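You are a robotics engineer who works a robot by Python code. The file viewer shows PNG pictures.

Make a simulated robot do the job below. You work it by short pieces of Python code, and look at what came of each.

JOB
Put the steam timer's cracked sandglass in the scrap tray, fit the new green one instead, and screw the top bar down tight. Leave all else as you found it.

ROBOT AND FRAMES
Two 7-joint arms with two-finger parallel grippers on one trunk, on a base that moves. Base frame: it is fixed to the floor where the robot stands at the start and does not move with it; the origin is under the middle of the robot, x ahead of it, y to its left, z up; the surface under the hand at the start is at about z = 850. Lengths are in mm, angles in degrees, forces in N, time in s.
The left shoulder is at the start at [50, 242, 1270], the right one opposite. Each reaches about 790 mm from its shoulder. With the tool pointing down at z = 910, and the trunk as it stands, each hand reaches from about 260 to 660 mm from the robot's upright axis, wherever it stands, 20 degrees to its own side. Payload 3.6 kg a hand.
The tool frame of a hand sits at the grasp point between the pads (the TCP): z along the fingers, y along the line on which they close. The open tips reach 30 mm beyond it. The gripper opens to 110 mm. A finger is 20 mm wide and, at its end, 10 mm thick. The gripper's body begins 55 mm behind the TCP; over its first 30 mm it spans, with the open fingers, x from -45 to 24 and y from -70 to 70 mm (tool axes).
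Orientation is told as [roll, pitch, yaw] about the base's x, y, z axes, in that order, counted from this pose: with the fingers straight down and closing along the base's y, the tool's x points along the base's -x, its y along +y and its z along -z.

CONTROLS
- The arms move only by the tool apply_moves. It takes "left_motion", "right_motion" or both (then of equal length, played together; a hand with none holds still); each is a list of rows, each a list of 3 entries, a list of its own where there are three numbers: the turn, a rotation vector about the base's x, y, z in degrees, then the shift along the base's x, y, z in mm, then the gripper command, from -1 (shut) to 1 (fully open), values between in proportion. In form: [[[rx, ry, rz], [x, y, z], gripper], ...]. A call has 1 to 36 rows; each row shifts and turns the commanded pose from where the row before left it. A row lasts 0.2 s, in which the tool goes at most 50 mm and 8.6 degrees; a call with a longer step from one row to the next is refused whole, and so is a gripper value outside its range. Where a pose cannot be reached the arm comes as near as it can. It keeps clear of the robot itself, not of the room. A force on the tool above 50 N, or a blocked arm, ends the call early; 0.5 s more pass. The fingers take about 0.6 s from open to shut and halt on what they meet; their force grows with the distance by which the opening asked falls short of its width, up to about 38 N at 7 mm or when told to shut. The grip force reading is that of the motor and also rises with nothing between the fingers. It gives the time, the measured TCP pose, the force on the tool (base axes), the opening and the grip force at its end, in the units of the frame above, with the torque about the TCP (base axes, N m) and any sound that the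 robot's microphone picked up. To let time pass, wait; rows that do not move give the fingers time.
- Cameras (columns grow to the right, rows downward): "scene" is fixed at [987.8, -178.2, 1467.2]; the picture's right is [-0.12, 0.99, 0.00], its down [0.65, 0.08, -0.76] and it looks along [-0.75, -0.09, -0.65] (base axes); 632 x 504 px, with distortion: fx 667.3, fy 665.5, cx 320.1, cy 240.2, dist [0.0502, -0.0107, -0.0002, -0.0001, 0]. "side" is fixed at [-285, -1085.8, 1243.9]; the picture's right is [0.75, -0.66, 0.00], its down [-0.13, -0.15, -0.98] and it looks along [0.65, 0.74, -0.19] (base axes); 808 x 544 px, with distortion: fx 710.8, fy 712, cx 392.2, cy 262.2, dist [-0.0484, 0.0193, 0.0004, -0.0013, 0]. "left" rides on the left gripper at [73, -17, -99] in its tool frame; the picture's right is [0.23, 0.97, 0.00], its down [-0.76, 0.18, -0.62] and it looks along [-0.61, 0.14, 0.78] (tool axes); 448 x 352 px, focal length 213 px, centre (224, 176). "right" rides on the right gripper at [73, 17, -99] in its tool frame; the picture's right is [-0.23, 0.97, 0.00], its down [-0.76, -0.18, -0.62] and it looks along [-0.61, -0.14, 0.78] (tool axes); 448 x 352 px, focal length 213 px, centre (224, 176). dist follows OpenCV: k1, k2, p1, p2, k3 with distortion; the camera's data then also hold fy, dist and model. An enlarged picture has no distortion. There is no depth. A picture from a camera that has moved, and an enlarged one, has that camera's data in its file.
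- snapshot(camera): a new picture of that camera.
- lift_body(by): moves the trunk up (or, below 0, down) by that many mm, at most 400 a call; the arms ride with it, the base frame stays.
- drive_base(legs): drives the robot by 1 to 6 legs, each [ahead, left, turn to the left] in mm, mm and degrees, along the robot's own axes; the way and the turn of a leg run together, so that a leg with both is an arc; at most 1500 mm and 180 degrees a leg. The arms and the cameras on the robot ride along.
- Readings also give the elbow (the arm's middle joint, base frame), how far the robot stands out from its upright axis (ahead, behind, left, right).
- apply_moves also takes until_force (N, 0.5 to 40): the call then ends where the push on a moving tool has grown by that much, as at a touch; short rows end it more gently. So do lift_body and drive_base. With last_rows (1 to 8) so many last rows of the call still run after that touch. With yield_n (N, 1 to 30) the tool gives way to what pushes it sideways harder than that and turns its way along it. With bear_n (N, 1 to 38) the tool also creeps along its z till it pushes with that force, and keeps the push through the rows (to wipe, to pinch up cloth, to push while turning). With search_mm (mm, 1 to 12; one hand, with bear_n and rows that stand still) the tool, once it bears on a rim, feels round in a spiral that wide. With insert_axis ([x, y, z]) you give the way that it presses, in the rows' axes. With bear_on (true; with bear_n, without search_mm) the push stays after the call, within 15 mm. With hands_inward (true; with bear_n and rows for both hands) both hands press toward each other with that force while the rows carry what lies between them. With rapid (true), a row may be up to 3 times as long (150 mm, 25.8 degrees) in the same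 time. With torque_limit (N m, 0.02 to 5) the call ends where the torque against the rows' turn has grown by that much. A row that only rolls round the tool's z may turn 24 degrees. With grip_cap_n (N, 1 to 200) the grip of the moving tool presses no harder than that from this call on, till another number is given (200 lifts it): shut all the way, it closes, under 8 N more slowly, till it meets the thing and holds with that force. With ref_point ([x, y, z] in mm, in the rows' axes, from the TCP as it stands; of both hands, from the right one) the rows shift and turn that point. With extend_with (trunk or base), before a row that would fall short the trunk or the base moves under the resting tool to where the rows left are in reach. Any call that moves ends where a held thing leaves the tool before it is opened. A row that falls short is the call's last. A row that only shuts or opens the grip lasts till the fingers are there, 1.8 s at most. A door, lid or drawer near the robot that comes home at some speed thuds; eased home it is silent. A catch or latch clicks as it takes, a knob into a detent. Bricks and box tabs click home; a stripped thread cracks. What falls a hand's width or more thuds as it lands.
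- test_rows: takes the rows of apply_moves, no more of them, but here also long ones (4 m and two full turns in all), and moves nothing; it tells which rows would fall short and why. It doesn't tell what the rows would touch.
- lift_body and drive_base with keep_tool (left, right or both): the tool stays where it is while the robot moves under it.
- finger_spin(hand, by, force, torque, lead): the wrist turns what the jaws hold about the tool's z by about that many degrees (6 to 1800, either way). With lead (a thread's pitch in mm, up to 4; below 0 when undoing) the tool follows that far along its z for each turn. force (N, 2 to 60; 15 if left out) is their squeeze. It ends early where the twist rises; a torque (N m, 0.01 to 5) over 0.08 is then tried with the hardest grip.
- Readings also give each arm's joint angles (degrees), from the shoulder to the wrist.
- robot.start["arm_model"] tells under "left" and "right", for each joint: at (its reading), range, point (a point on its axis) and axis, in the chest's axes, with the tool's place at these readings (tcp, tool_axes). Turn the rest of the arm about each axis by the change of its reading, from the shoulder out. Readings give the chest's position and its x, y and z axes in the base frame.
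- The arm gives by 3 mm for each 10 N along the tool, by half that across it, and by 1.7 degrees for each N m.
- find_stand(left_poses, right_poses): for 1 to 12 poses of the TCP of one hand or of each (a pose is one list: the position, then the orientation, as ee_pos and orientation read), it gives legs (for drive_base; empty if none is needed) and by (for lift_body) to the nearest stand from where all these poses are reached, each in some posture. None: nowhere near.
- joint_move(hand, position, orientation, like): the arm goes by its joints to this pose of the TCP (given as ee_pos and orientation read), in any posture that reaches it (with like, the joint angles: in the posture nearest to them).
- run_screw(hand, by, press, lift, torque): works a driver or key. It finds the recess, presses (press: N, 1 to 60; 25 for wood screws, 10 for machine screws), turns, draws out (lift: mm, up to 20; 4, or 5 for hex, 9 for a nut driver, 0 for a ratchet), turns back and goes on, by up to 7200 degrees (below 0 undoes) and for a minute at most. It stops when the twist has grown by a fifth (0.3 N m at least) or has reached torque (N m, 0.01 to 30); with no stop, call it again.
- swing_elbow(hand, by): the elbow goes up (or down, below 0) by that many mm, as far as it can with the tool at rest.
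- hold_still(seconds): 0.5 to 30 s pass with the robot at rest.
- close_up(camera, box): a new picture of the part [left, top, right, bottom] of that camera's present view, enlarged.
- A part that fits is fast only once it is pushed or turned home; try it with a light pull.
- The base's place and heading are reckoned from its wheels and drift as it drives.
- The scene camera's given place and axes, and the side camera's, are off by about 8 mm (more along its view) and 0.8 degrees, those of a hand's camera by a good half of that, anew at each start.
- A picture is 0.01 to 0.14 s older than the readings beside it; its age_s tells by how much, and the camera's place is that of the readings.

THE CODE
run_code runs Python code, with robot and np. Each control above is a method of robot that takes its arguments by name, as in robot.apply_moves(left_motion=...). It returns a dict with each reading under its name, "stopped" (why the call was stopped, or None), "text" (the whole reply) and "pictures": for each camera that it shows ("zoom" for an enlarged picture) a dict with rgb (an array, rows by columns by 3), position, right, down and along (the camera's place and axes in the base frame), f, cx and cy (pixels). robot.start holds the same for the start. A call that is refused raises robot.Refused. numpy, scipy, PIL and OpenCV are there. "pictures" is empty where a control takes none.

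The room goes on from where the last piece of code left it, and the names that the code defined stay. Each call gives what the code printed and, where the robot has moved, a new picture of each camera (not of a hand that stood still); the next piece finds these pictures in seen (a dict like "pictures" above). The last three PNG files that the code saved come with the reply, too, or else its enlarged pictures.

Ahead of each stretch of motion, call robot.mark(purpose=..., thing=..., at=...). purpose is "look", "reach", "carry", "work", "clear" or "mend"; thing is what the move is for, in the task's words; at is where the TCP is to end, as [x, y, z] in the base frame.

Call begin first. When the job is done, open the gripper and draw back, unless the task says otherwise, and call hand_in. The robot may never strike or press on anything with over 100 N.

Request:
begin()

```text
The code runs in /workdir/runs/start0.
clock: 0.0
left_ee_pos: [345.9, -44.3, 1168.4]
left_orientation: [0.0, 0.0, 0.0]
left_contact_force: [0.8, 1.1, 0.3]
left_torque: [0.01, 0.03, -0.02]
left_opening: 110.0
left_grasp_force: 0.1
left_joint angles: [113.6, 6.2, -92.2, 102.9, 140.7, -103.6, 128.2]
left_elbow: [345.4, 245.4, 1372.1]
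right_ee_pos: [337.1, -475.2, 1133.1]
right_orientation: [0.0, 0.0, 0.0]
right_contact_force: [-0.8, -0.4, -0.2]
right_torque: [0.01, 0.04, 0.02]
right_opening: 110.2
right_grasp_force: 0.1
right_joint angles: [19.1, 106.8, -16.3, 114.9, 134.4, -98.6, 49.6]
right_elbow: [54.1, -546.2, 1358.6]
trunk travel left (down, up): [-384.0, 379.0]
robot x, y, heading: [0.4, -2.9, 0.1]
stands out: [421.0, 270.0, 308.0, 613.0]
chest position: [30.5, -1.3, 1270.8]
chest axes: [[0.9966, 0.0, -0.0828], [0.0, 1.0, 0.0002], [0.0828, -0.0002, 0.9966]]
at 0 s; pictures: scene, right, left, side
```

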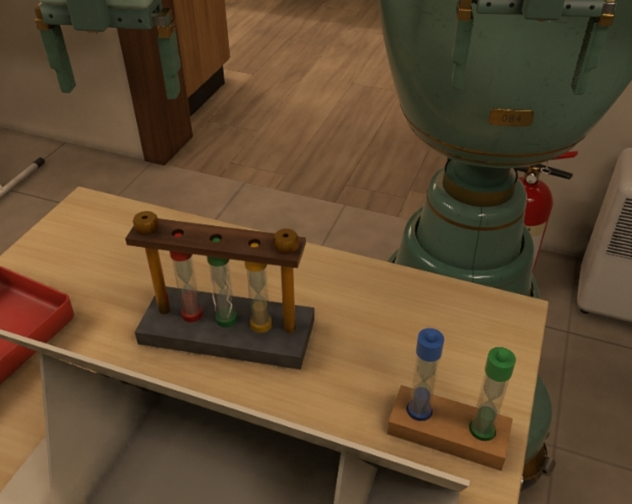

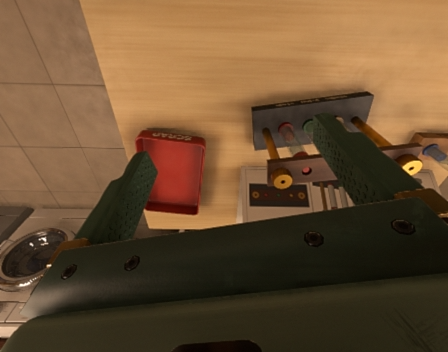

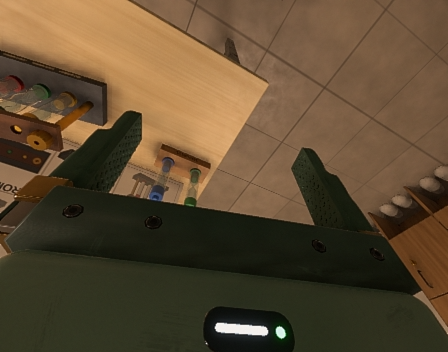

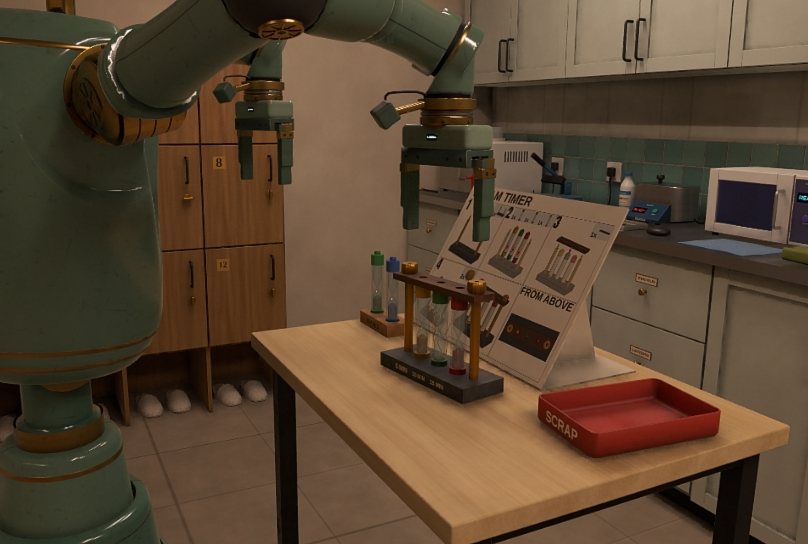

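```python
from PIL import Image
import cv2
def save(p,name):
    Image.fromarray(np.asarray(p['rgb']).astype('uint8')).save(name)
def zoom(cam,box,name):
    r=robot.close_up(camera=cam,box=box); p=r['pictures']['zoom']; save(p,name); return p
z1=zoom('scene',[110,190,330,380],'a.png')
z2=zoom('side',[420,170,650,400],'b.png')
z3=zoom('side',[350,235,530,415],'c.png')
print({k:(v if k!='rgb' else v.shape) for k,v in z1.items()})
print(robot.start.keys())
print(robot.start['arm_model'])
```

```text
{'position': array([ 987.8, -178.2, 1467.2]), 'right': array([-0.117 ,  0.9931,  0.    ]), 'down': array([ 0.6491,  0.0765, -0.7568]), 'along': array([-0.7516, -0.0886, -0.6536]), 'f': 1769.5, 'cx': 579.9, 'cy': 133.3, 'age_s': 0.033, 'rgb': (504, 632, 3)}
dict_keys(['stopped', 'text', 'clock', 'left_ee_pos', 'left_orientation', 'left_contact_force', 'left_torque', 'left_opening', 'left_grasp_force', 'left_joint angles', 'left_elbow', 'right_ee_pos', 'right_orientation', 'right_contact_force', 'right_torque', 'right_opening', 'right_grasp_force', 'right_joint angles', 'right_elbow', 'trunk travel left (down, up)', 'robot x, y, heading', 'stands out', 'chest position', 'chest axes', 'pictures', 'arm_model'])
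{'left': {'at': [113.6, 6.17, -92.2, 102.91, 140.74, -103.63, 128.17], 'range': [[-66.0, 170.0], [-23.0, 147.0], [-147.0, 147.0], [2.0, 144.0], [-164.0, 164.0], [-164.0, 164.0], [-172.0, 172.0]], 'point': [[19.5, 174.0, 0.2], [19.5, 242.0, 0.2], [104.8, 252.1, 37.5], [307.0, 246.6, 124.7], [325.1, 151.7, 128.6], [306.9, -42.6, 112.7], [311.5, -42.6, 57.9]], 'axis': [[0.0, -1.0, 0.0002], [-0.4007, 0.0002, 0.9162], [-0.9109, -0.1075, -0.3983], [0.3966, 0.0379, -0.9172], [0.0927, 0.9924, 0.0811], [-0.72, 0.5352, 0.4417], [-0.083, 0.0004, 0.9966]], 'slides': [False, False, False, False, False, False, False], 'tcp': [322.7, -42.7, -76.6], 'tool_axes': [[-0.9966, -0.0002, -0.083], [-0.0002, 1.0, -0.0004], [0.083, -0.0004, -0.9966]]}, 'right': {'at': [19.06, 106.79, -16.26, 114.92, 134.37, -98.6, 49.62], 'range': [[-66.0, 170.0], [-23.0, 147.0], [-147.0, 147.0], [2.0, 144.0], [-164.0, 164.0], [-164.0, 164.0], [-172.0, 172.0]], 'point': [[19.5, -173.4, 0.3], [19.5, -241.4, 0.3], [10.6, -331.0, 25.9], [19.0, -542.4, 87.3], [115.6, -538.3, 89.7], [300.1, -473.7, 77.9], [304.7, -473.8, 23.1]], 'axis': [[0.0, -1.0, 0.0002], [-0.945, -0.0001, -0.3269], [-0.0944, -0.9573, 0.2732], [-0.0359, 0.2775, 0.9601], [0.942, 0.33, -0.0602], [0.6994, -0.5614, -0.4424], [0.0835, -0.0017, -0.9965]], 'slides': [False, False, False, False, False, False, False], 'tcp': [315.9, -474.0, -111.4], 'tool_axes': [[-0.9965, -0.0007, -0.0835], [-0.0006, 1.0, -0.0018], [0.0835, -0.0017, -0.9965]]}}
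at 0 s; pictures: a.png, b.png, c.png
```

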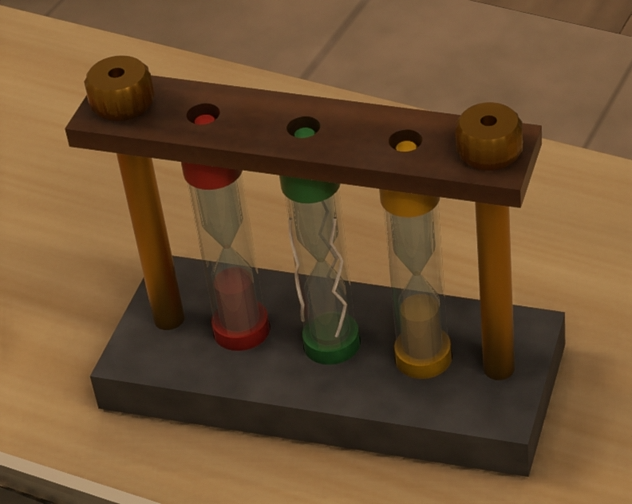

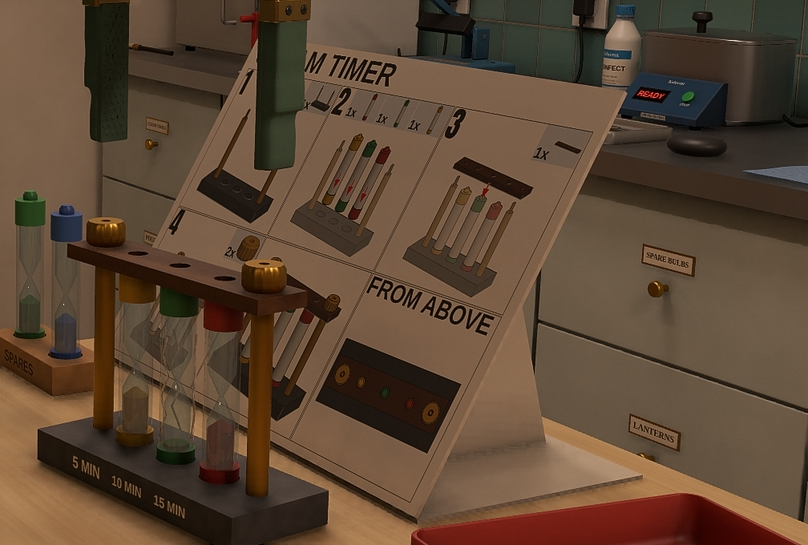

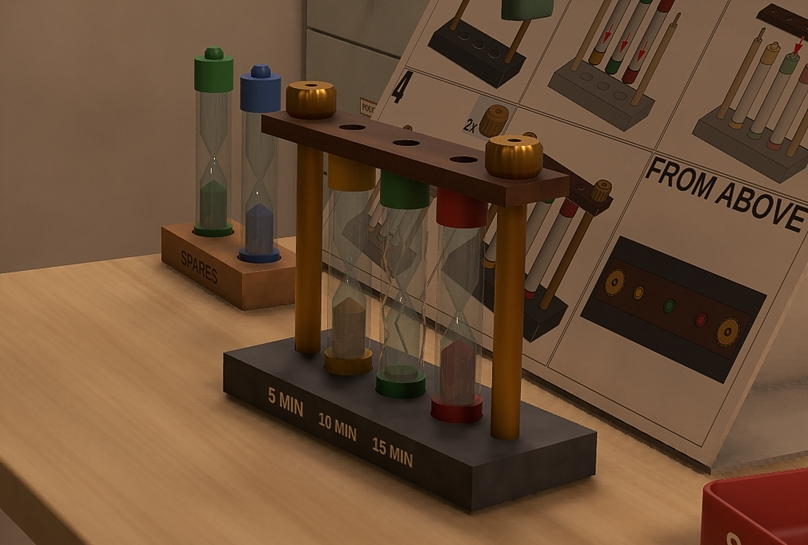

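```python
z4=zoom('side',[440,190,560,290],'a.png')
z5=zoom('side',[520,200,630,310],'b.png')
z6=zoom('scene',[370,315,540,475],'c.png')
for c,p in robot.start['pictures'].items(): print(c,{k:(v if k!='rgb' else v.shape) for k,v in p.items()})
```

```text
scene {'position': array([ 987.8, -178.2, 1467.2]), 'right': array([-0.117 ,  0.9931,  0.    ]), 'down': array([ 0.6491,  0.0765, -0.7568]), 'along': array([-0.7516, -0.0886, -0.6536]), 'f': 667.3, 'cx': 320.1, 'cy': 240.2, 'fy': 665.5, 'dist': array([ 0.0502, -0.0107, -0.0002, -0.0001,  0.    ]), 'model': 'radial', 'age_s': 0.033, 'rgb': (504, 632, 3)}
right {'position': array([ 263.5, -457.8, 1232.7]), 'right': array([ 0.2285,  0.9735, -0.0011]), 'down': array([ 0.7608, -0.1778,  0.6241]), 'along': array([ 0.6075, -0.1434, -0.7813]), 'f': 213.1, 'cx': 224.0, 'cy': 176.0, 'age_s': 0.04, 'rgb': (352, 448, 3)}
left {'position': array([ 270.9,  -60.6, 1266.3]), 'right': array([-2.271e-01,  9.739e-01,  3.000e-04]), 'down': array([0.7621, 0.1775, 0.6227]), 'along': array([ 0.6063,  0.1417, -0.7825]), 'f': 213.1, 'cx': 224.0, 'cy': 176.0, 'age_s': 0.022, 'rgb': (352, 448, 3)}
side {'position': array([ -285. , -1085.8,  1243.9]), 'right': array([ 0.7522, -0.6589,  0.    ]), 'down': array([-0.1275, -0.1456, -0.9811]), 'along': array([ 0.6464,  0.738 , -0.1935]), 'f': 710.8, 'cx': 392.2, 'cy': 262.2, 'fy': 712.0, 'dist': array([-0.0484,  0.0193,  0.0004, -0.0013,  0.    ]), 'model': 'radial', 'age_s': 0.022, 'rgb': (544, 808, 3)}
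at 0 s; pictures: a.png, b.png, c.png
```

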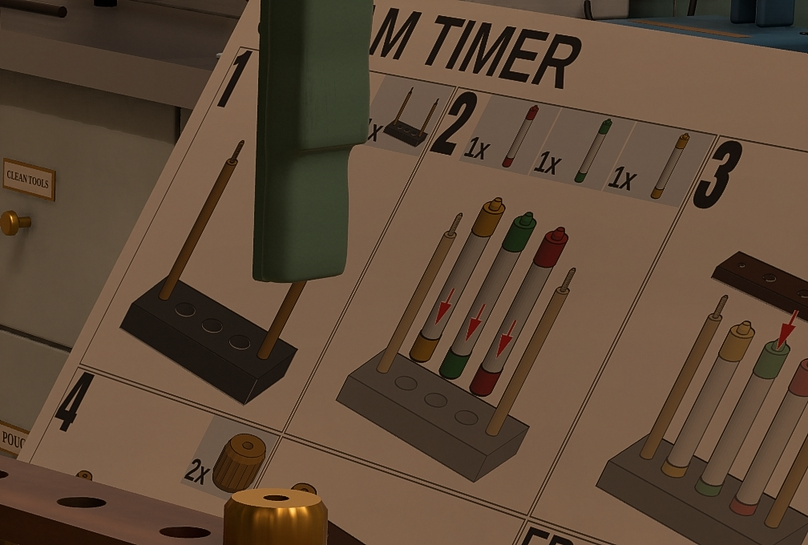

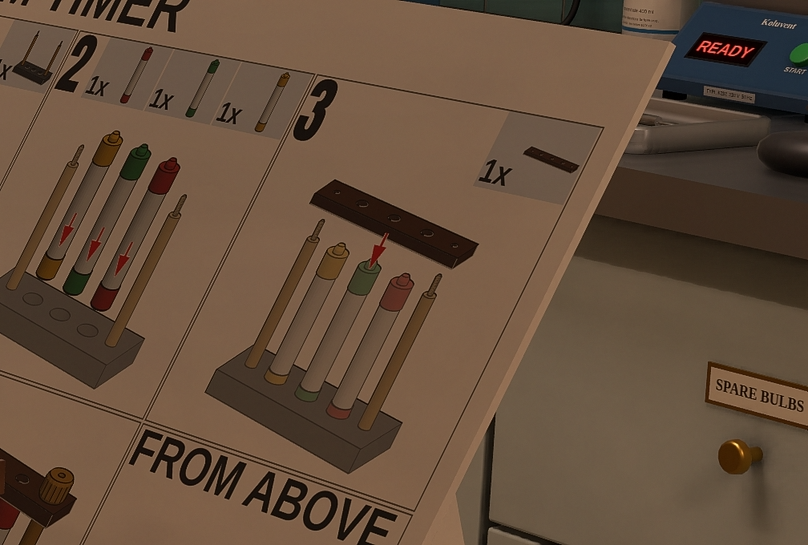

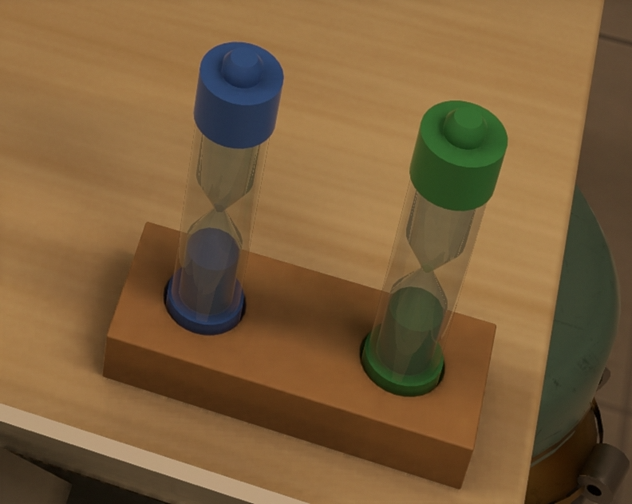

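```python
def ray(p,u,v):
    x=(u-p['cx'])/p['f']; y=(v-p['cy'])/p.get('fy',p['f'])
    if 'dist' in p:
        K=np.array([[p['f'],0,p['cx']],[0,p['fy'],p['cy']],[0,0,1.]])
        x,y=cv2.undistortPoints(np.array([[[u,v]]],float),K,np.array(p['dist']))[0,0]
    d=np.array(p['along'])+x*np.array(p['right'])+y*np.array(p['down'])
    return np.array(p['position'],float),d/np.linalg.norm(d)
def tri(*obs):
    A=np.zeros((3,3));b=np.zeros(3);rs=[]
    for p,u,v in obs:
        o,d=ray(p,u,v);M=np.eye(3)-np.outer(d,d);A+=M;b+=M@o;rs.append((o,M))
    X=np.linalg.solve(A,b)
    return X.round(1),[round(float(np.linalg.norm(M@(X-o))),1) for o,M in rs]
def onz(p,u,v,z):
    o,d=ray(p,u,v);return (o+d*(z-o[2])/d[2]).round(1)
def proj(p,X):
    d=np.array(X,float)-p['position'];z=d@p['along']
    return np.array([p['cx']+p['f']*(d@p['right'])/z,p['cy']+p.get('fy',p['f'])*(d@p['down'])/z])
print('nutR',tri((z1,116,73),(z3,515,141)))
print('nutL',tri((z1,489,120),(z3,311,86)))
print('hole red',tri((z1,203,114),(z3,463,159)))
print('hole g',tri((z1,304,127),(z3,406,143)))
print('hole y',tri((z1,405,140),(z3,352,127)))
print('green spare top',tri((z6,466,122),(z3,214,49)))
print('blue spare top',tri((z6,241,62),(z3,260,67)))
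print('base corner farR top',tri((z1,92,376),(z3,597,431)))
print('base corner nearL top',tri((z1,565,313),(z3,223,353)))
print('base corner farR bot',tri((z1,99,408),(z3,596,474)))
zr=zoom('right',[230,70,448,240],'a.png')
zl=zoom('left',[0,40,230,220],'b.png')
zl2=zoom('left',[130,130,230,215],'c.png')
```

```text
nutR (array([ 456.5, -426.5, 1020.6]), [3.0, 3.0])
nutL (array([ 467.7, -272.7, 1021.6]), [3.5, 3.5])
hole red (array([ 459. , -391.6, 1005.1]), [3.5, 3.5])
hole g (array([ 462.1, -349.3, 1005.2]), [3.4, 3.4])
hole y (array([ 465.2, -307.2, 1005.7]), [3.7, 3.7])
green spare top (array([580.5, -58.9, 998.4]), [3.5, 3.5])
blue spare top (array([ 564.5, -122.1,  997.8]), [3.9, 3.9])
base corner farR top (array([ 493.3, -451. ,  875.4]), [2.9, 2.9])
base corner nearL top (array([ 429.4, -247.4,  876.4]), [4.7, 4.7])
base corner farR bot (array([ 493. , -451.7,  853.6]), [3.1, 3.1])
at 0 s; pictures: a.png, b.png, c.png
```

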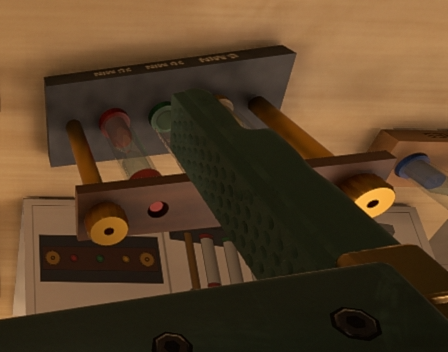

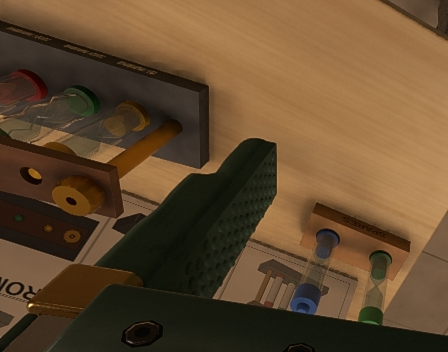

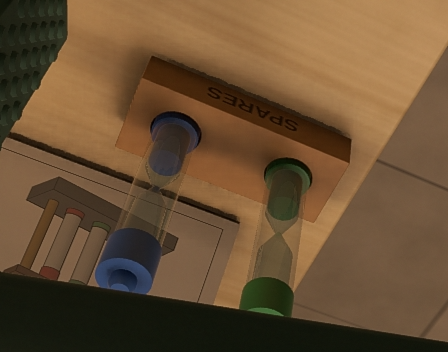

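```python
s1=zoom('scene',[120,200,226,285],'a.png')
s2=zoom('scene',[210,210,316,295],'b.png')
s3=zoom('side',[380,245,515,336],'c.png')
```

```text
at 0 s; pictures: a.png, b.png, c.png
```

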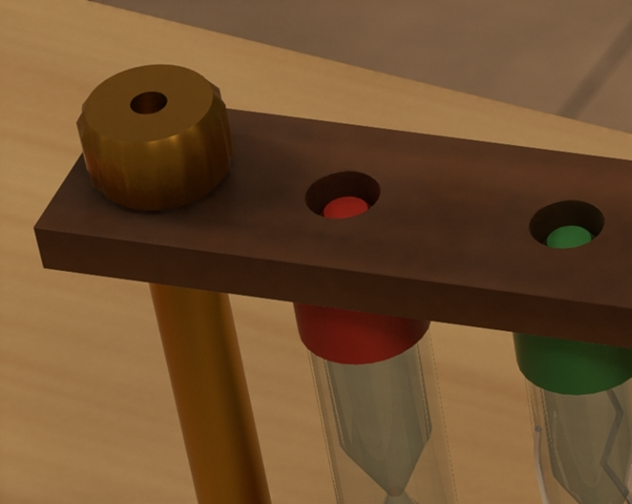

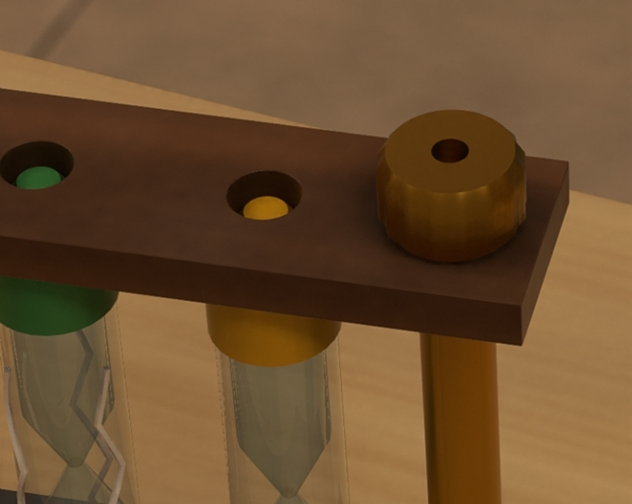

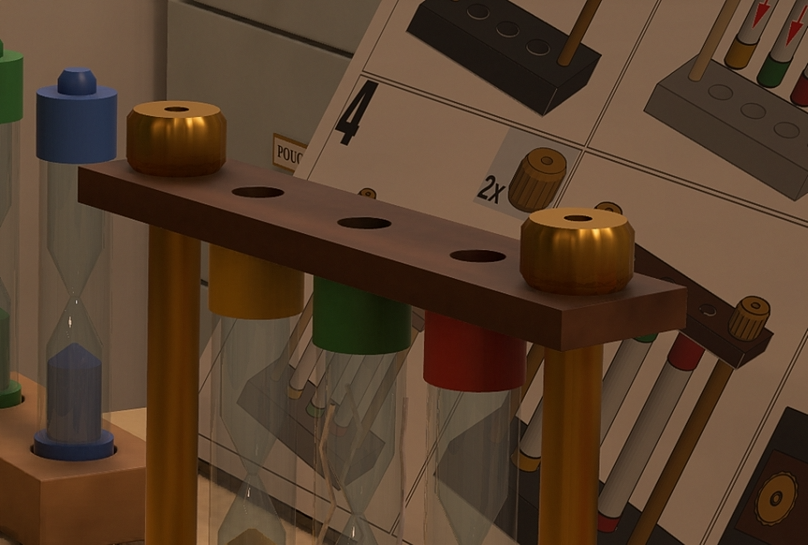

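```python
def zoom2(cam,box,name,k=2):
    r=robot.close_up(camera=cam,box=box); p=dict(r['pictures']['zoom'])
    im=Image.fromarray(np.asarray(p['rgb']).astype('uint8')); im=im.resize((im.width*k,im.height*k),Image.BICUBIC)
    p['rgb']=np.array(im);p['f']*=k;p['cx']=(p['cx']+.5)*k-.5;p['cy']=(p['cy']+.5)*k-.5
    im.save(name);return p
r1=zoom2('right',[245,90,355,200],'a.png')
r2=zoom2('right',[335,85,448,185],'b.png')
l1=zoom2('left',[0,60,120,160],'c.png')
for p in (r1,r2,l1): print({k:(v if k!='rgb' else v.shape) for k,v in p.items()})
```

```text
{'position': array([ 263.5, -457.8, 1232.7]), 'right': array([ 0.2285,  0.9735, -0.0011]), 'down': array([ 0.7608, -0.1778,  0.6241]), 'along': array([ 0.6075, -0.1434, -0.7813]), 'f': 1364.0, 'cx': -37.9, 'cy': 550.9, 'age_s': 0.04, 'rgb': (704, 896, 3)}
{'position': array([ 263.5, -457.8, 1232.7]), 'right': array([ 0.2285,  0.9735, -0.0011]), 'down': array([ 0.7608, -0.1778,  0.6241]), 'along': array([ 0.6075, -0.1434, -0.7813]), 'f': 1500.4, 'cx': -680.5, 'cy': 641.1, 'age_s': 0.04, 'rgb': (704, 896, 3)}
{'position': array([ 270.9,  -60.6, 1266.3]), 'right': array([-2.271e-01,  9.739e-01,  3.000e-04]), 'down': array([0.7621, 0.1775, 0.6227]), 'along': array([ 0.6063,  0.1417, -0.7825]), 'f': 1500.4, 'cx': 1577.5, 'cy': 817.1, 'age_s': 0.022, 'rgb': (704, 896, 3)}
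at 0 s; pictures: a.png, b.png, c.png
```

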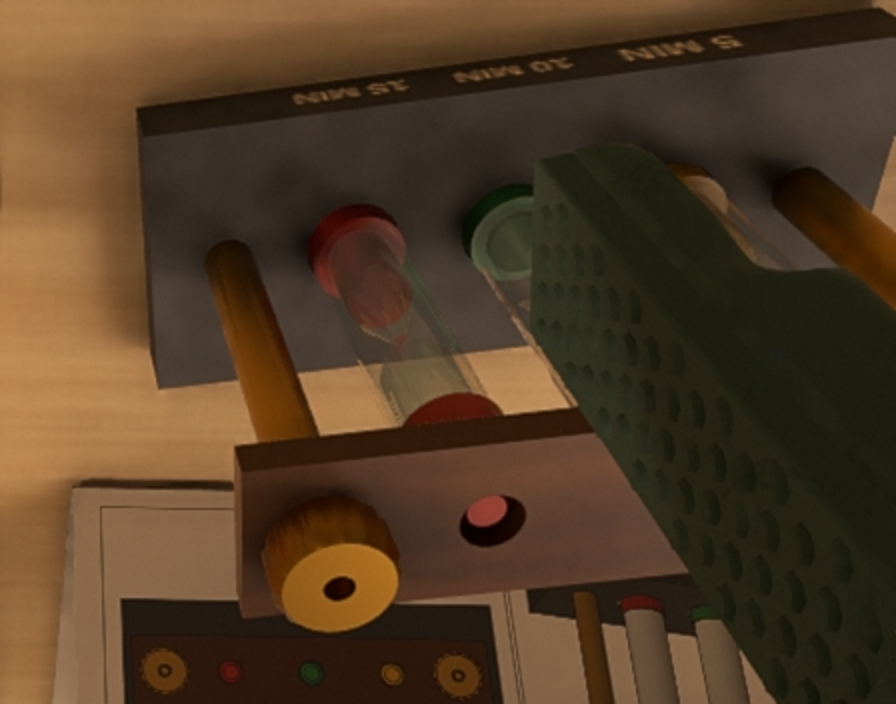

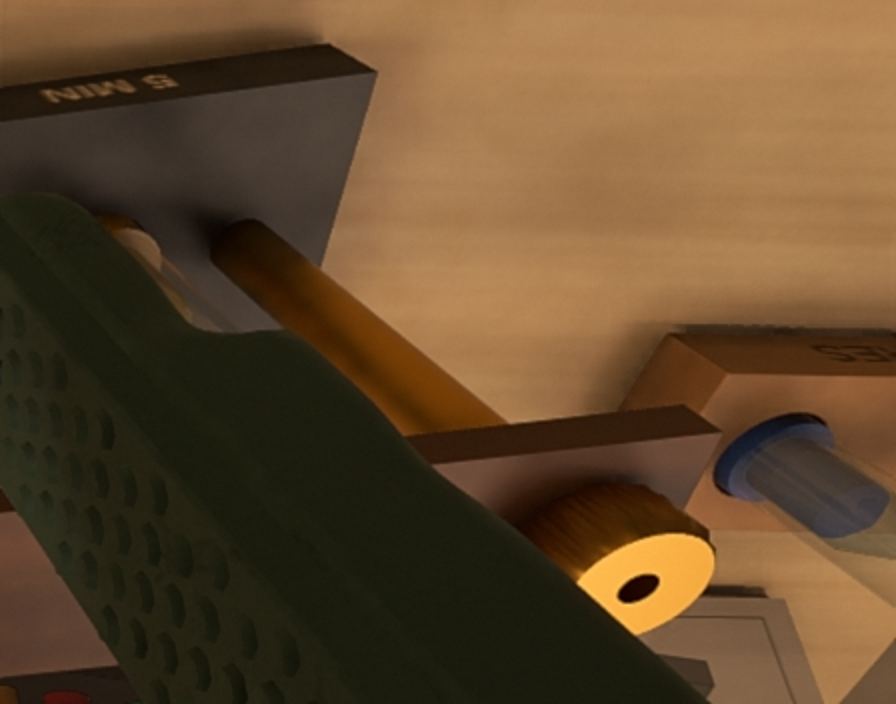

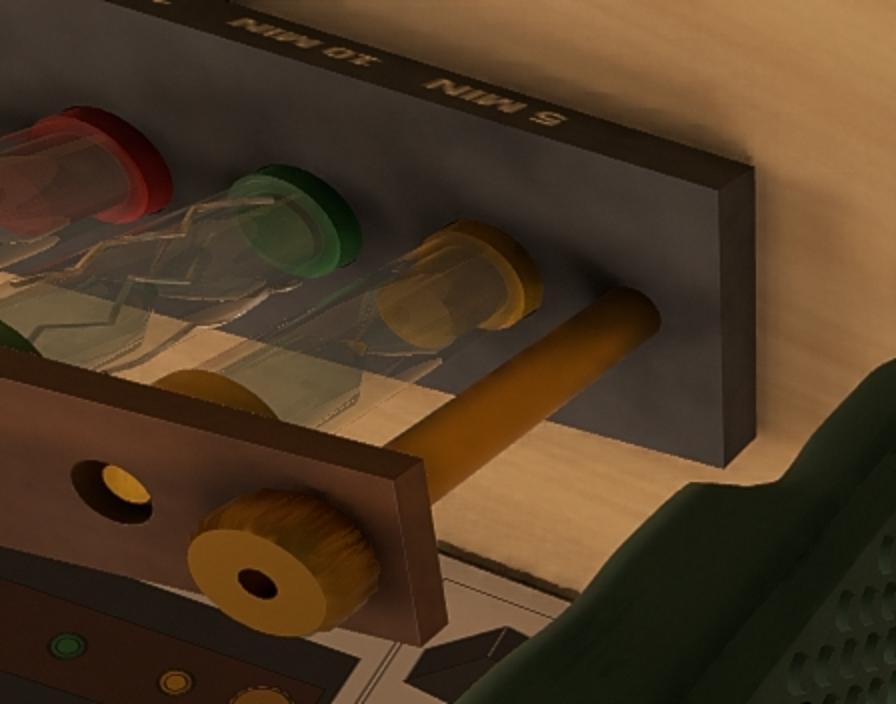

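```python
f1=zoom('scene',[30,0,190,125],'a.png')
f2=zoom('scene',[440,0,620,125],'b.png')
f3=zoom('side',[380,140,530,250],'c.png')
```

```text
at 0 s; pictures: a.png, b.png, c.png
```

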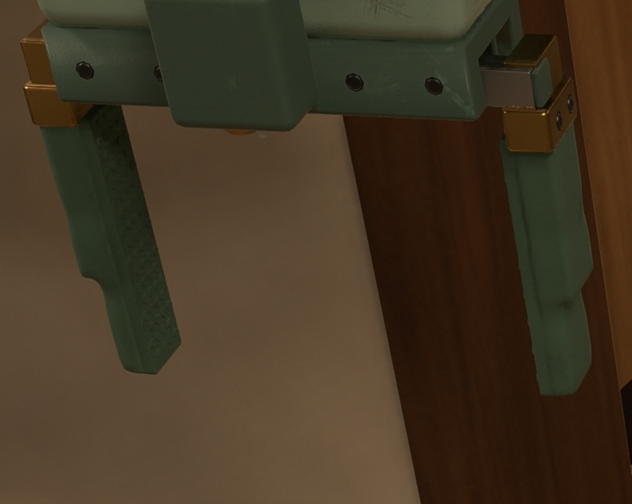

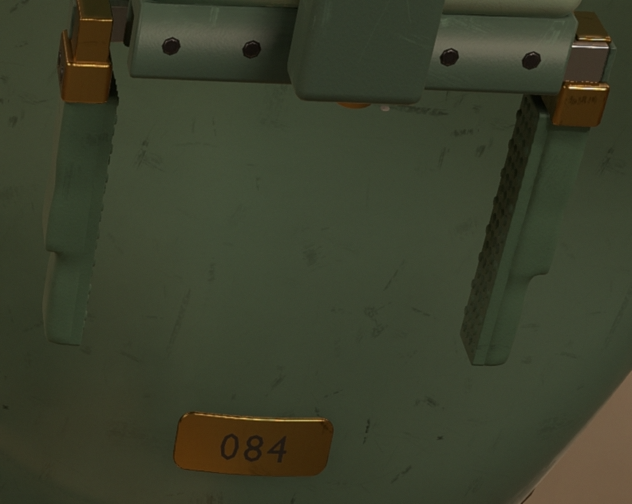

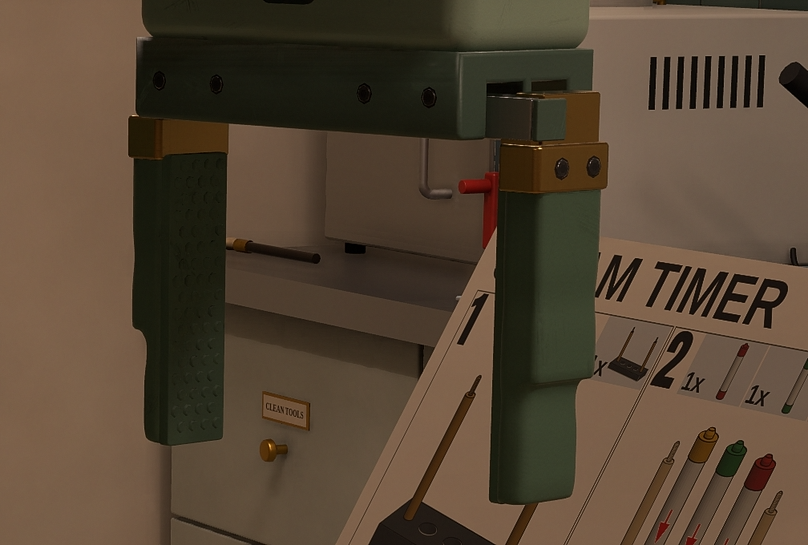

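```python
f4=zoom2('right',[80,90,380,260],'a.png')
f5=zoom2('left',[70,90,370,260],'b.png')
f6=zoom('side',[200,100,335,191],'c.png')
```

```text
at 0 s; pictures: a.png, b.png, c.png
```

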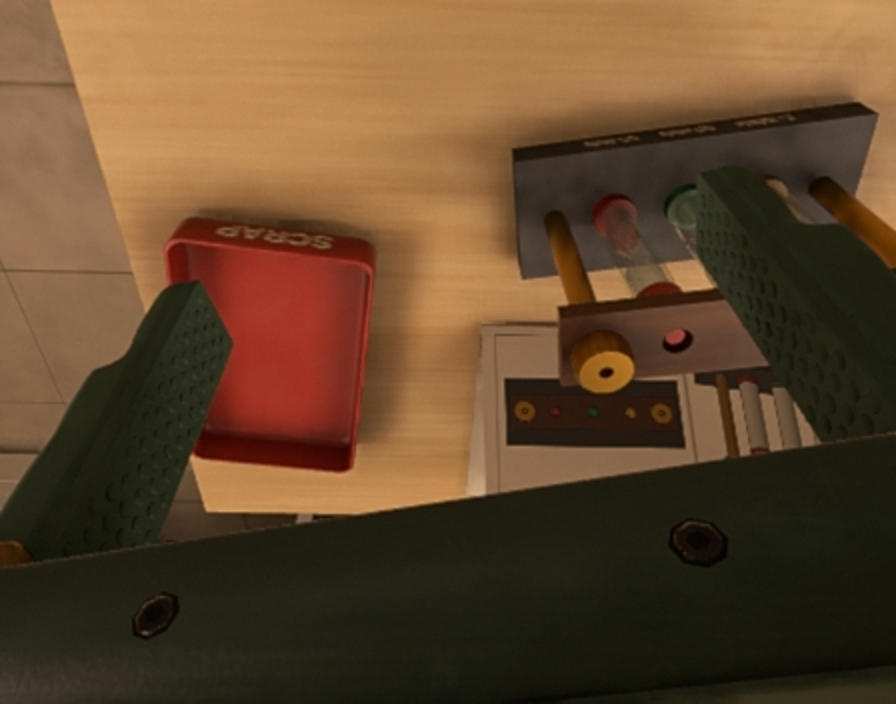

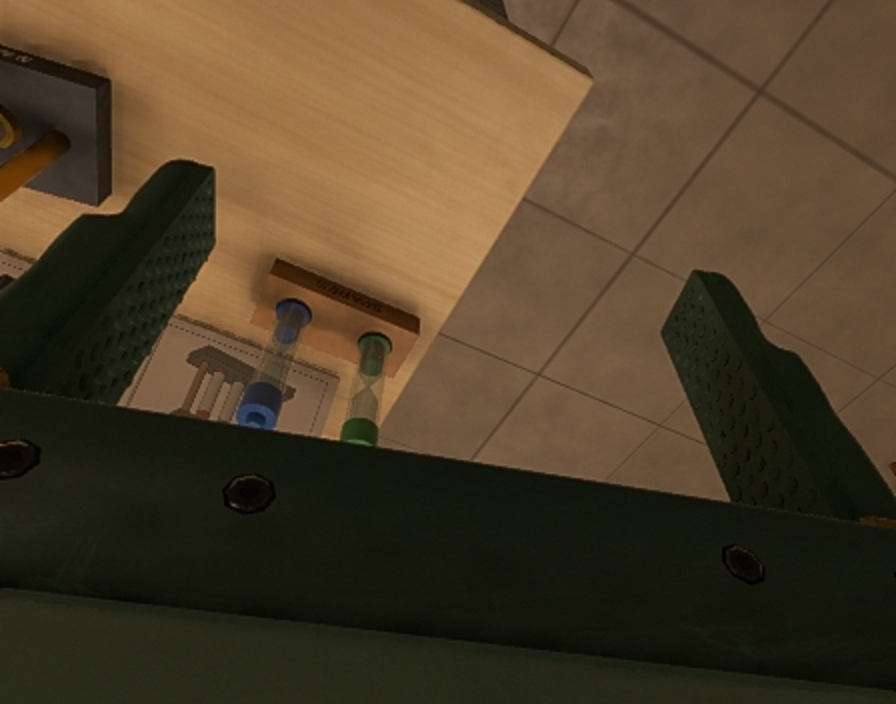

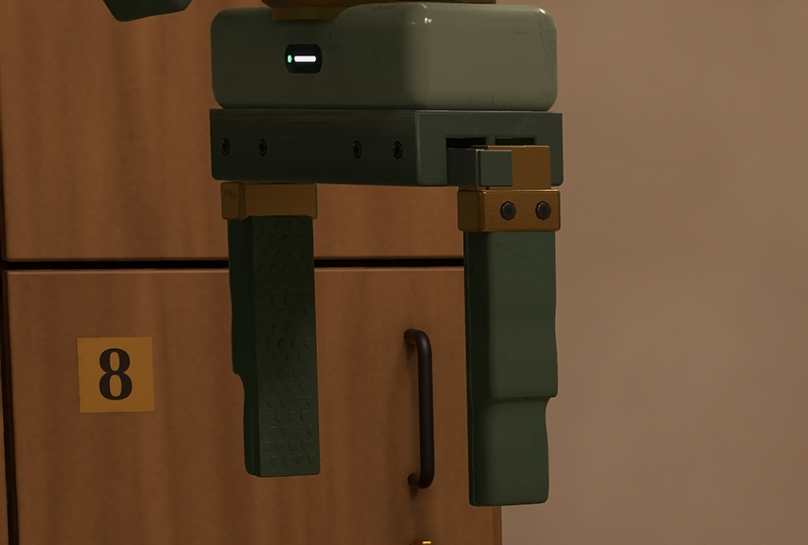

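```python
from scipy.spatial.transform import Rotation as Rot
from scipy.optimize import least_squares
R0=np.diag([-1.,1,-1])
def toolR(o): return Rot.from_euler('xyz',o,degrees=True).as_matrix()@R0
def pose(r,h): return np.array(r[h+'_ee_pos'],float),toolR(r[h+'_orientation']),r[h+'_opening']
S=robot.start
OBS=[]  # (cam,pic,u,v,name)
TOBS=[] # (cam,pic,u,v,pose,kind,sx,sy)
def ob(name,*l):
    for cam,p,u,v in l: OBS.append((cam,{k:w for k,w in p.items() if k!='rgb'},u,v,name))
def tob(cam,p,ps,*l):
    for u,v,kind,sx,sy in l: TOBS.append((cam,{k:w for k,w in p.items() if k!='rgb'},u,v,ps,kind,sx,sy))
sc,sd,rt,lf='scene','side','right','left'
ob('nutR',(sc,s1,149,102),(sd,s3,578,218),(rt,r1,339,588))
ob('nutL',(sc,s2,450,150),(sd,s3,177,109),(rt,r2,638,588),(lf,l1,257,583))
ob('hR',(sc,s1,343,195),(sd,s3,477,256),(rt,r1,493,520))
ob('hG',(sc,s1,567,224),(sc,s2,37,165),(sd,s3,364,223))
ob('hY',(sc,s2,264,195),(sd,s3,258,192),(lf,l1,112,492))
ob('barFRt',(sc,s1,35,228),(sd,s3,687,287),(rt,r1,247,618))
ob('barFRb',(sc,s1,44,267),(sd,s3,686,329))
ob('barNRt',(sd,s3,561,311),(rt,r1,243,473))
ob('barNRb',(sd,s3,561,351),(rt,r1,235,446))
ob('barNLt',(sc,s2,569,162),(sd,s3,78,168),(rt,r2,722,432),(lf,l1,395,481))
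ob('barNLb',(sc,s2,569,203),(sd,s3,79,204),(rt,r2,684,405),(lf,l1,423,458))
ob('barFLt',(sc,s2,522,305),(lf,l1,421,647))
ob('barFLb',(sc,s2,522,345),(lf,l1,448,622))
ob('baseNLt',(sc,z1,565,313),(sd,z3,223,353),(rt,r2,377,71),(lf,l1,719,191))
ob('baseNLb',(sd,z3,224,393),(rt,r2,329,44),(lf,l1,754,166))
ob('baseFLt',(sc,z1,529,441),(lf,l1,724,467))
ob('baseFLb',(sc,z1,529,474),(lf,l1,756,435))
ob('baseNRt',(sd,z3,472,467),(rt,r1,143,137))
ob('baseNRb',(sd,z3,472,512),(rt,r1,137,108))
ob('baseFRt',(sc,z1,92,376),(sd,z3,597,431),(rt,r1,159,388))
ob('baseFRb',(sc,z1,99,408),(sd,z3,596,474))
ob('spG',(sc,z6,466,121),(sd,z3,214,48))
ob('spB',(sc,z6,241,61),(sd,s3,77,69))
ob('rackNRt',(sc,z6,147,222),(lf,zl2,143,78),(rt,r2,727,373),(sd,z3,243,274))
ob('rackNLt',(sc,z6,496,325),(lf,zl2,350,163),(sd,z3,161,227))
ob('rackFRt',(sc,z6,107,338),(lf,zl2,115,146))
ob('rackNRb',(lf,zl2,152,56),(rt,r2,669,333),(sd,z3,244,310))
PR,PL=pose(S,'right'),pose(S,'left')
tob(sc,f1,PR,(157,374,'tip',-1,-1),(181,343,'tip',1,-1),(540,393,'tip',-1,1),(85,70,'a',-1,-1),(354,82,'b',-1,1),(434,86,'a',-1,1))
tob(sc,f2,PL,(473,365,'tip',-1,1),(461,334,'tip',1,1),(80,345,'tip',-1,-1),(171,46,'a',-1,-1),(252,49,'b',-1,-1),(449,57,'b',-1,1),(531,61,'a',-1,1))
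tob(sd,f3,PR,(166,445,'tip',1,1),(222,439,'tip',-1,1),(490,501,'tip',1,-1),(159,80,'a',1,1),(216,84,'b',1,1),(364,93,'b',1,-1),(429,97,'a',1,-1))
tob(sd,f6,PL,(260,476,'tip',1,1),(319,474,'tip',-1,1),(470,504,'tip',1,-1),(225,147,'a',1,1),(263,147,'b',1,1),(357,149,'b',1,-1),(398,150,'a',1,-1))
tob(rt,f4,PR,(199,281,'tip',1,-1),(233,344,'tip',-1,-1),(698,176,'tip',1,1),(696,250,'tip',-1,1),(155,615,'b',1,-1),(698,542,'b',1,1))
tob(lf,f5,PL,(214,168,'tip',1,-1),(215,245,'tip',-1,-1),(694,270,'tip',1,1),(661,333,'tip',-1,1),(15,458,'a',1,-1),(248,493,'b',1,-1),(743,563,'b',1,1))
CAMS=[sc,sd,rt,lf]; CE={c:np.zeros(6) for c in CAMS}
def corr(cam,p,e=None):
    e=CE[cam] if e is None else e
    M=np.array([p['right'],p['down'],p['along']],float).T
    U,_,Vt=np.linalg.svd(M);M=U@Vt
    q=dict(p);q['position']=np.array(p['position'])+M@e[3:]
    M2=M@Rot.from_rotvec(np.radians(e[:3])).as_matrix()
    q['right'],q['down'],q['along']=M2.T
    return q
G0=np.array([10,0,30, 22,52,32,-65,22.])
def tpt(g,ps,kind,sx,sy):
    if kind=='tip': t=[sx*g[0],sy*(ps[2]/2+g[1]),g[2]]
    else: t=[g[3] if sx>0 else -g[7],sy*(g[4] if kind=='a' else g[5]),g[6]]
    return ps[0]+ps[1]@np.array(t)
def BA(verbose=True):
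    global PT,G
    names=sorted({o[4] for o in OBS})
    X0=[tri(*[(corr(o[0],o[1]),o[2],o[3]) for o in OBS if o[4]==n])[0] for n in names]
    x0=np.r_[np.concatenate([CE[c] for c in CAMS]),G0,np.ravel(X0)]
    def res(x):
        E={c:x[6*i:6*i+6] for i,c in enumerate(CAMS)};g=x[24:32];P=dict(zip(names,x[32:].reshape(-1,3)));r=[]
        for cam,p,u,v,n in OBS:
            q=corr(cam,p,E[cam]);z=(P[n]-q['position'])@q['along']
            r+=list((proj(q,P[n])-[u,v])*z/q['f']/0.35)
        for cam,p,u,v,ps,kind,sx,sy in TOBS:
            q=corr(cam,p,E[cam]);X=tpt(g,ps,kind,sx,sy);z=(X-q['position'])@q['along']
            r+=list((proj(q,X)-[u,v])*z/q['f']/(0.5 if kind=='tip' else 0.3))
        for c in CAMS:
            k=1 if c in(sc,sd) else .6
            r+=list(E[c][:3]/(.6*k))+list(E[c][3:]/(np.array([6,6,10])*k))
        r+=list((g-G0)/[1,.7,.5,20,20,20,20,20])
        return np.array(r)
    s=least_squares(res,x0)
    for i,c in enumerate(CAMS): CE[c]=s.x[6*i:6*i+6]
    G=s.x[24:32];PT=dict(zip(names,s.x[32:].reshape(-1,3)))
    if verbose:
        print('rms',np.sqrt(np.mean(s.fun**2)));print({c:CE[c].round(2) for c in CAMS});print(G.round(1))
        for n in names: print(n,PT[n].round(1))
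        rr=np.linalg.norm(s.fun[:2*(len(OBS)+len(TOBS))].reshape(-1,2),axis=1)
        for o,e in zip(OBS+TOBS,rr):
            if e>2.2: print('big',o[0],o[2],o[3],o[4] if isinstance(o[4],str) else o[5:],round(e,1))
BA()
```

```text
rms 0.4840480527333936
{'scene': array([-0.01,  0.47,  0.3 , -1.36, -0.66, -6.8 ]), 'side': array([-0.  , -0.02, -0.49,  2.66,  4.53,  8.26]), 'right': array([ 0.03,  0.35,  0.02, -3.9 , -1.43,  3.22]), 'left': array([ 0.12,  0.26,  0.01, -1.25,  3.95, -2.5 ])}
[  9.4   0.8  30.   23.1  45.9  25.2 -63.8  22.1]
barFLb [ 489.  -256.3  993.6]
barFLt [ 489.1 -256.1 1003.4]
barFRb [ 472.  -445.6  992.9]
barFRt [ 472.7 -444.8 1002.9]
barNLb [ 450.  -252.8  993.2]
barNLt [ 450.  -252.7 1002.8]
barNRb [ 433.1 -441.5  993. ]
barNRt [ 433.1 -441.3 1002.6]
baseFLb [ 509.3 -252.8  853.1]
baseFLt [ 509.  -252.4  875.2]
baseFRb [ 492.7 -451.7  852.4]
baseFRt [ 492.3 -451.4  874. ]
baseNLb [ 430.9 -246.   852.1]
baseNLt [ 430.8 -245.7  873.8]
baseNRb [ 413.3 -444.4  851.8]
baseNRt [ 412.3 -444.9  874.2]
hG [ 461. -349. 1003.]
hR [ 457.1 -391.8 1002.8]
hY [ 465.  -306.2 1003.1]
nutL [ 467.9 -271.5 1019.3]
nutR [ 453.9 -426.8 1019. ]
rackFRt [ 584.3 -151.   873.9]
rackNLt [565.7 -22.9 874.5]
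rackNRb [ 536.7 -138.6  851.5]
rackNRt [ 536.5 -138.6  874.1]
spB [ 566.6 -119.6  995.7]
spG [582.7 -55.6 995.4]
at 0 s; pictures: none, as the robot has not moved
```

```python
t1=zoom('side',[520,350,740,480],'a.png')
t2=zoom2('right',[120,110,230,225],'b.png')
t3=zoom('scene',[170,270,290,360],'c.png')
C=lambda cam,p: corr(cam,p)
P0=S['pictures']
print('card top R',tri((C(sd,z2),623,88),(C(sc,P0[sc]),0,332)))
print('card bottom R',onz(C(sd,z2),417,521,852), onz(C(rt,f4),482,323,852))
print('card bottom L',onz(C(lf,zl2),240,222,852))
print('card top L',tri((C(sd,z2),260,38),(C(sc,P0[sc]),467,484)))
print('table corners',onz(C(sc,P0[sc]),78,187,852),onz(C(sc,P0[sc]),547,298,852),onz(C(sd,P0[sd]),789,426,852),onz(C(sd,P0[sd]),452,527,852))
def size(cam,p,px,X):
    q=C(cam,p);return round(px*((np.array(X)-q['position'])@q['along'])/q['f'],1)
print('nut dia',size(sd,s3,114,PT['nutR']),size(sd,s3,100,PT['nutL']),'nut hole',size(sc,s2,38,PT['nutL']),'bar hole',size(sc,s2,75,PT['hY']),'cap',size(sd,s3,98,PT['hG']),size(sd,s3,81,PT['spB']),'peg',size(sd,s3,39,PT['spB']),'post',size(sd,s3,57,PT['nutR']))
```

```text
card top R (array([ 707.6, -470.5, 1106. ]), [30.4, 30.4])
card bottom R [ 539.8 -483.8  852. ] [ 536.2 -484.8  852. ]
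card bottom L [643.  -78.6 852. ]
card top L (array([ 785. , -116.8, 1114.4]), [0.5, 0.5])
table corners [ 193.9 -642.8  852. ] [360.4  46.9 852. ] [ 686.9 -778.4  852. ] [ 179.8 -651.   852. ]
nut dia 26.8 26.5 nut hole 6.7 bar hole 13.6 cap 24.6 24.9 peg 12.0 post 13.4
at 0 s; pictures: a.png, b.png, c.png
```

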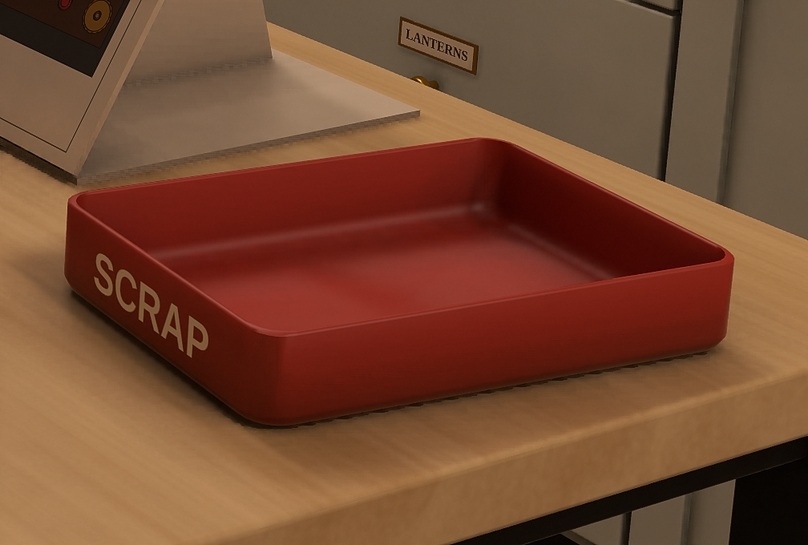

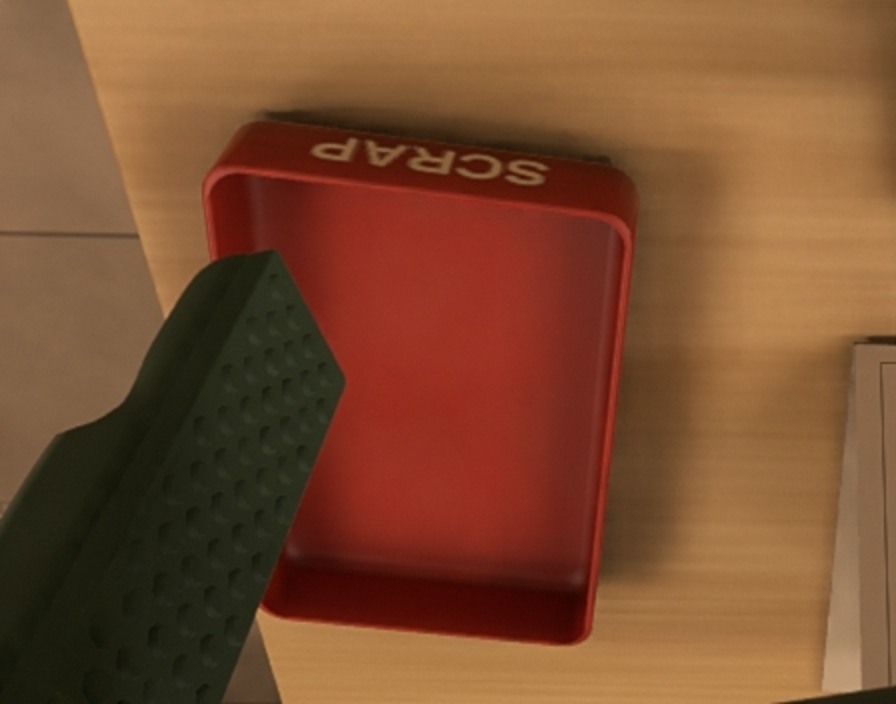

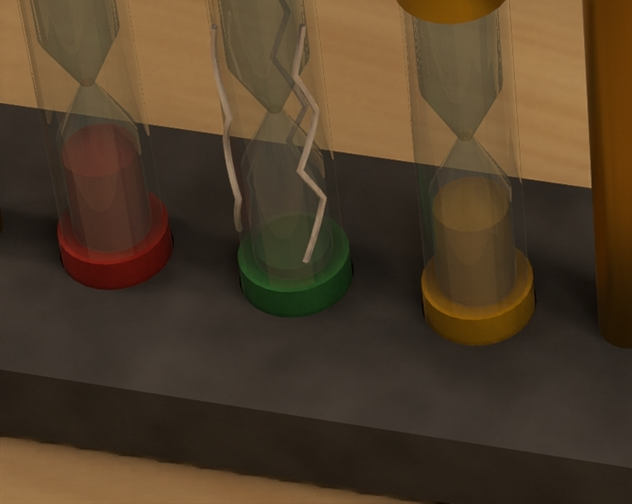

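```python
for n,a,b in [('NL',(68,200),(630,218)),('NR',(275,337),(208,175)),('FL',(485,139),(587,641)),('FR',(731,254),(268,614))]:
    print(n,tri((C(sd,t1),*a),(C(rt,t2),*b)))
STATE=S
def cur(h='right'): return np.array(STATE[h+'_ee_pos'],float),toolR(STATE[h+'_orientation'])
def g(w): return float(np.clip(w/55.-1,-1,1))
def longrows(poses,h='right'):
    p,R=cur(h);rows=[]
    for q,o in poses:
        R2=toolR(o) if np.shape(o)==(3,) else o
        rows.append([list(np.degrees(Rot.from_matrix(R2@R.T).as_rotvec())),list(np.array(q,float)-p),1]);p=np.array(q,float);R=R2
    return rows
def test(poses,h='right'):
    r=robot.test_rows(**{h+'_motion':longrows(poses,h)});print(r['text']);return r
r=test([([454,-427,1035],[0,0,0]),([340,-430,884],[0,0,0]),([468,-271,1035],[0,0,0]),([350,-270,884],[0,0,0]),([461,-349,1024],[0,0,85]),([360,-349,884],[0,0,85]),([583,-56,1005],[0,0,0])])
r=test([([461,-349,1024],[0,0,-95]),([360,-349,884],[0,0,-95]),([583,-56,1005],[0,0,-95]),([583,-56,1160],[0,0,-95]),([461,-349,1160],[0,0,-95])])
r=test([([461,-349,1024],[0,0,85]),([583,-56,1005],[0,0,85]),([583,-56,1160],[0,0,85]),([461,-349,1160],[0,0,85]),([490,-650,1000],[0,0,0])])
print('left')
r=test([([468,-271,1035],[0,0,-50]),([461,-349,1024],[0,0,-95]),([583,-56,1005],[0,0,-20])],'left')
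print(r.keys())
```

```text
NL (array([ 454.7, -542. ,  882.8]), [0.7, 0.7])
NR (array([ 411.1, -659.1,  883.4]), [0.1, 0.1])
FL (array([ 632.4, -610.6,  884.7]), [0.9, 0.9])
FR (array([ 589.6, -726.1,  885.2]), [0.2, 0.2])
every row is in reach
every row is in reach
every row is in reach
left
left hand would fall short: row 1, 2, 3 (row 1: joint 2 at its end (1 is at the shoulder); short by 112.0 mm and 20.0 degrees; the last pose is in reach with the trunk moved by -50.0 mm; with extend_with the robot looks for a place from which the rows are in reach)
dict_keys(['stopped', 'text', 'left hand would fall short', 'pictures'])
at 0 s; pictures: scene, side
```

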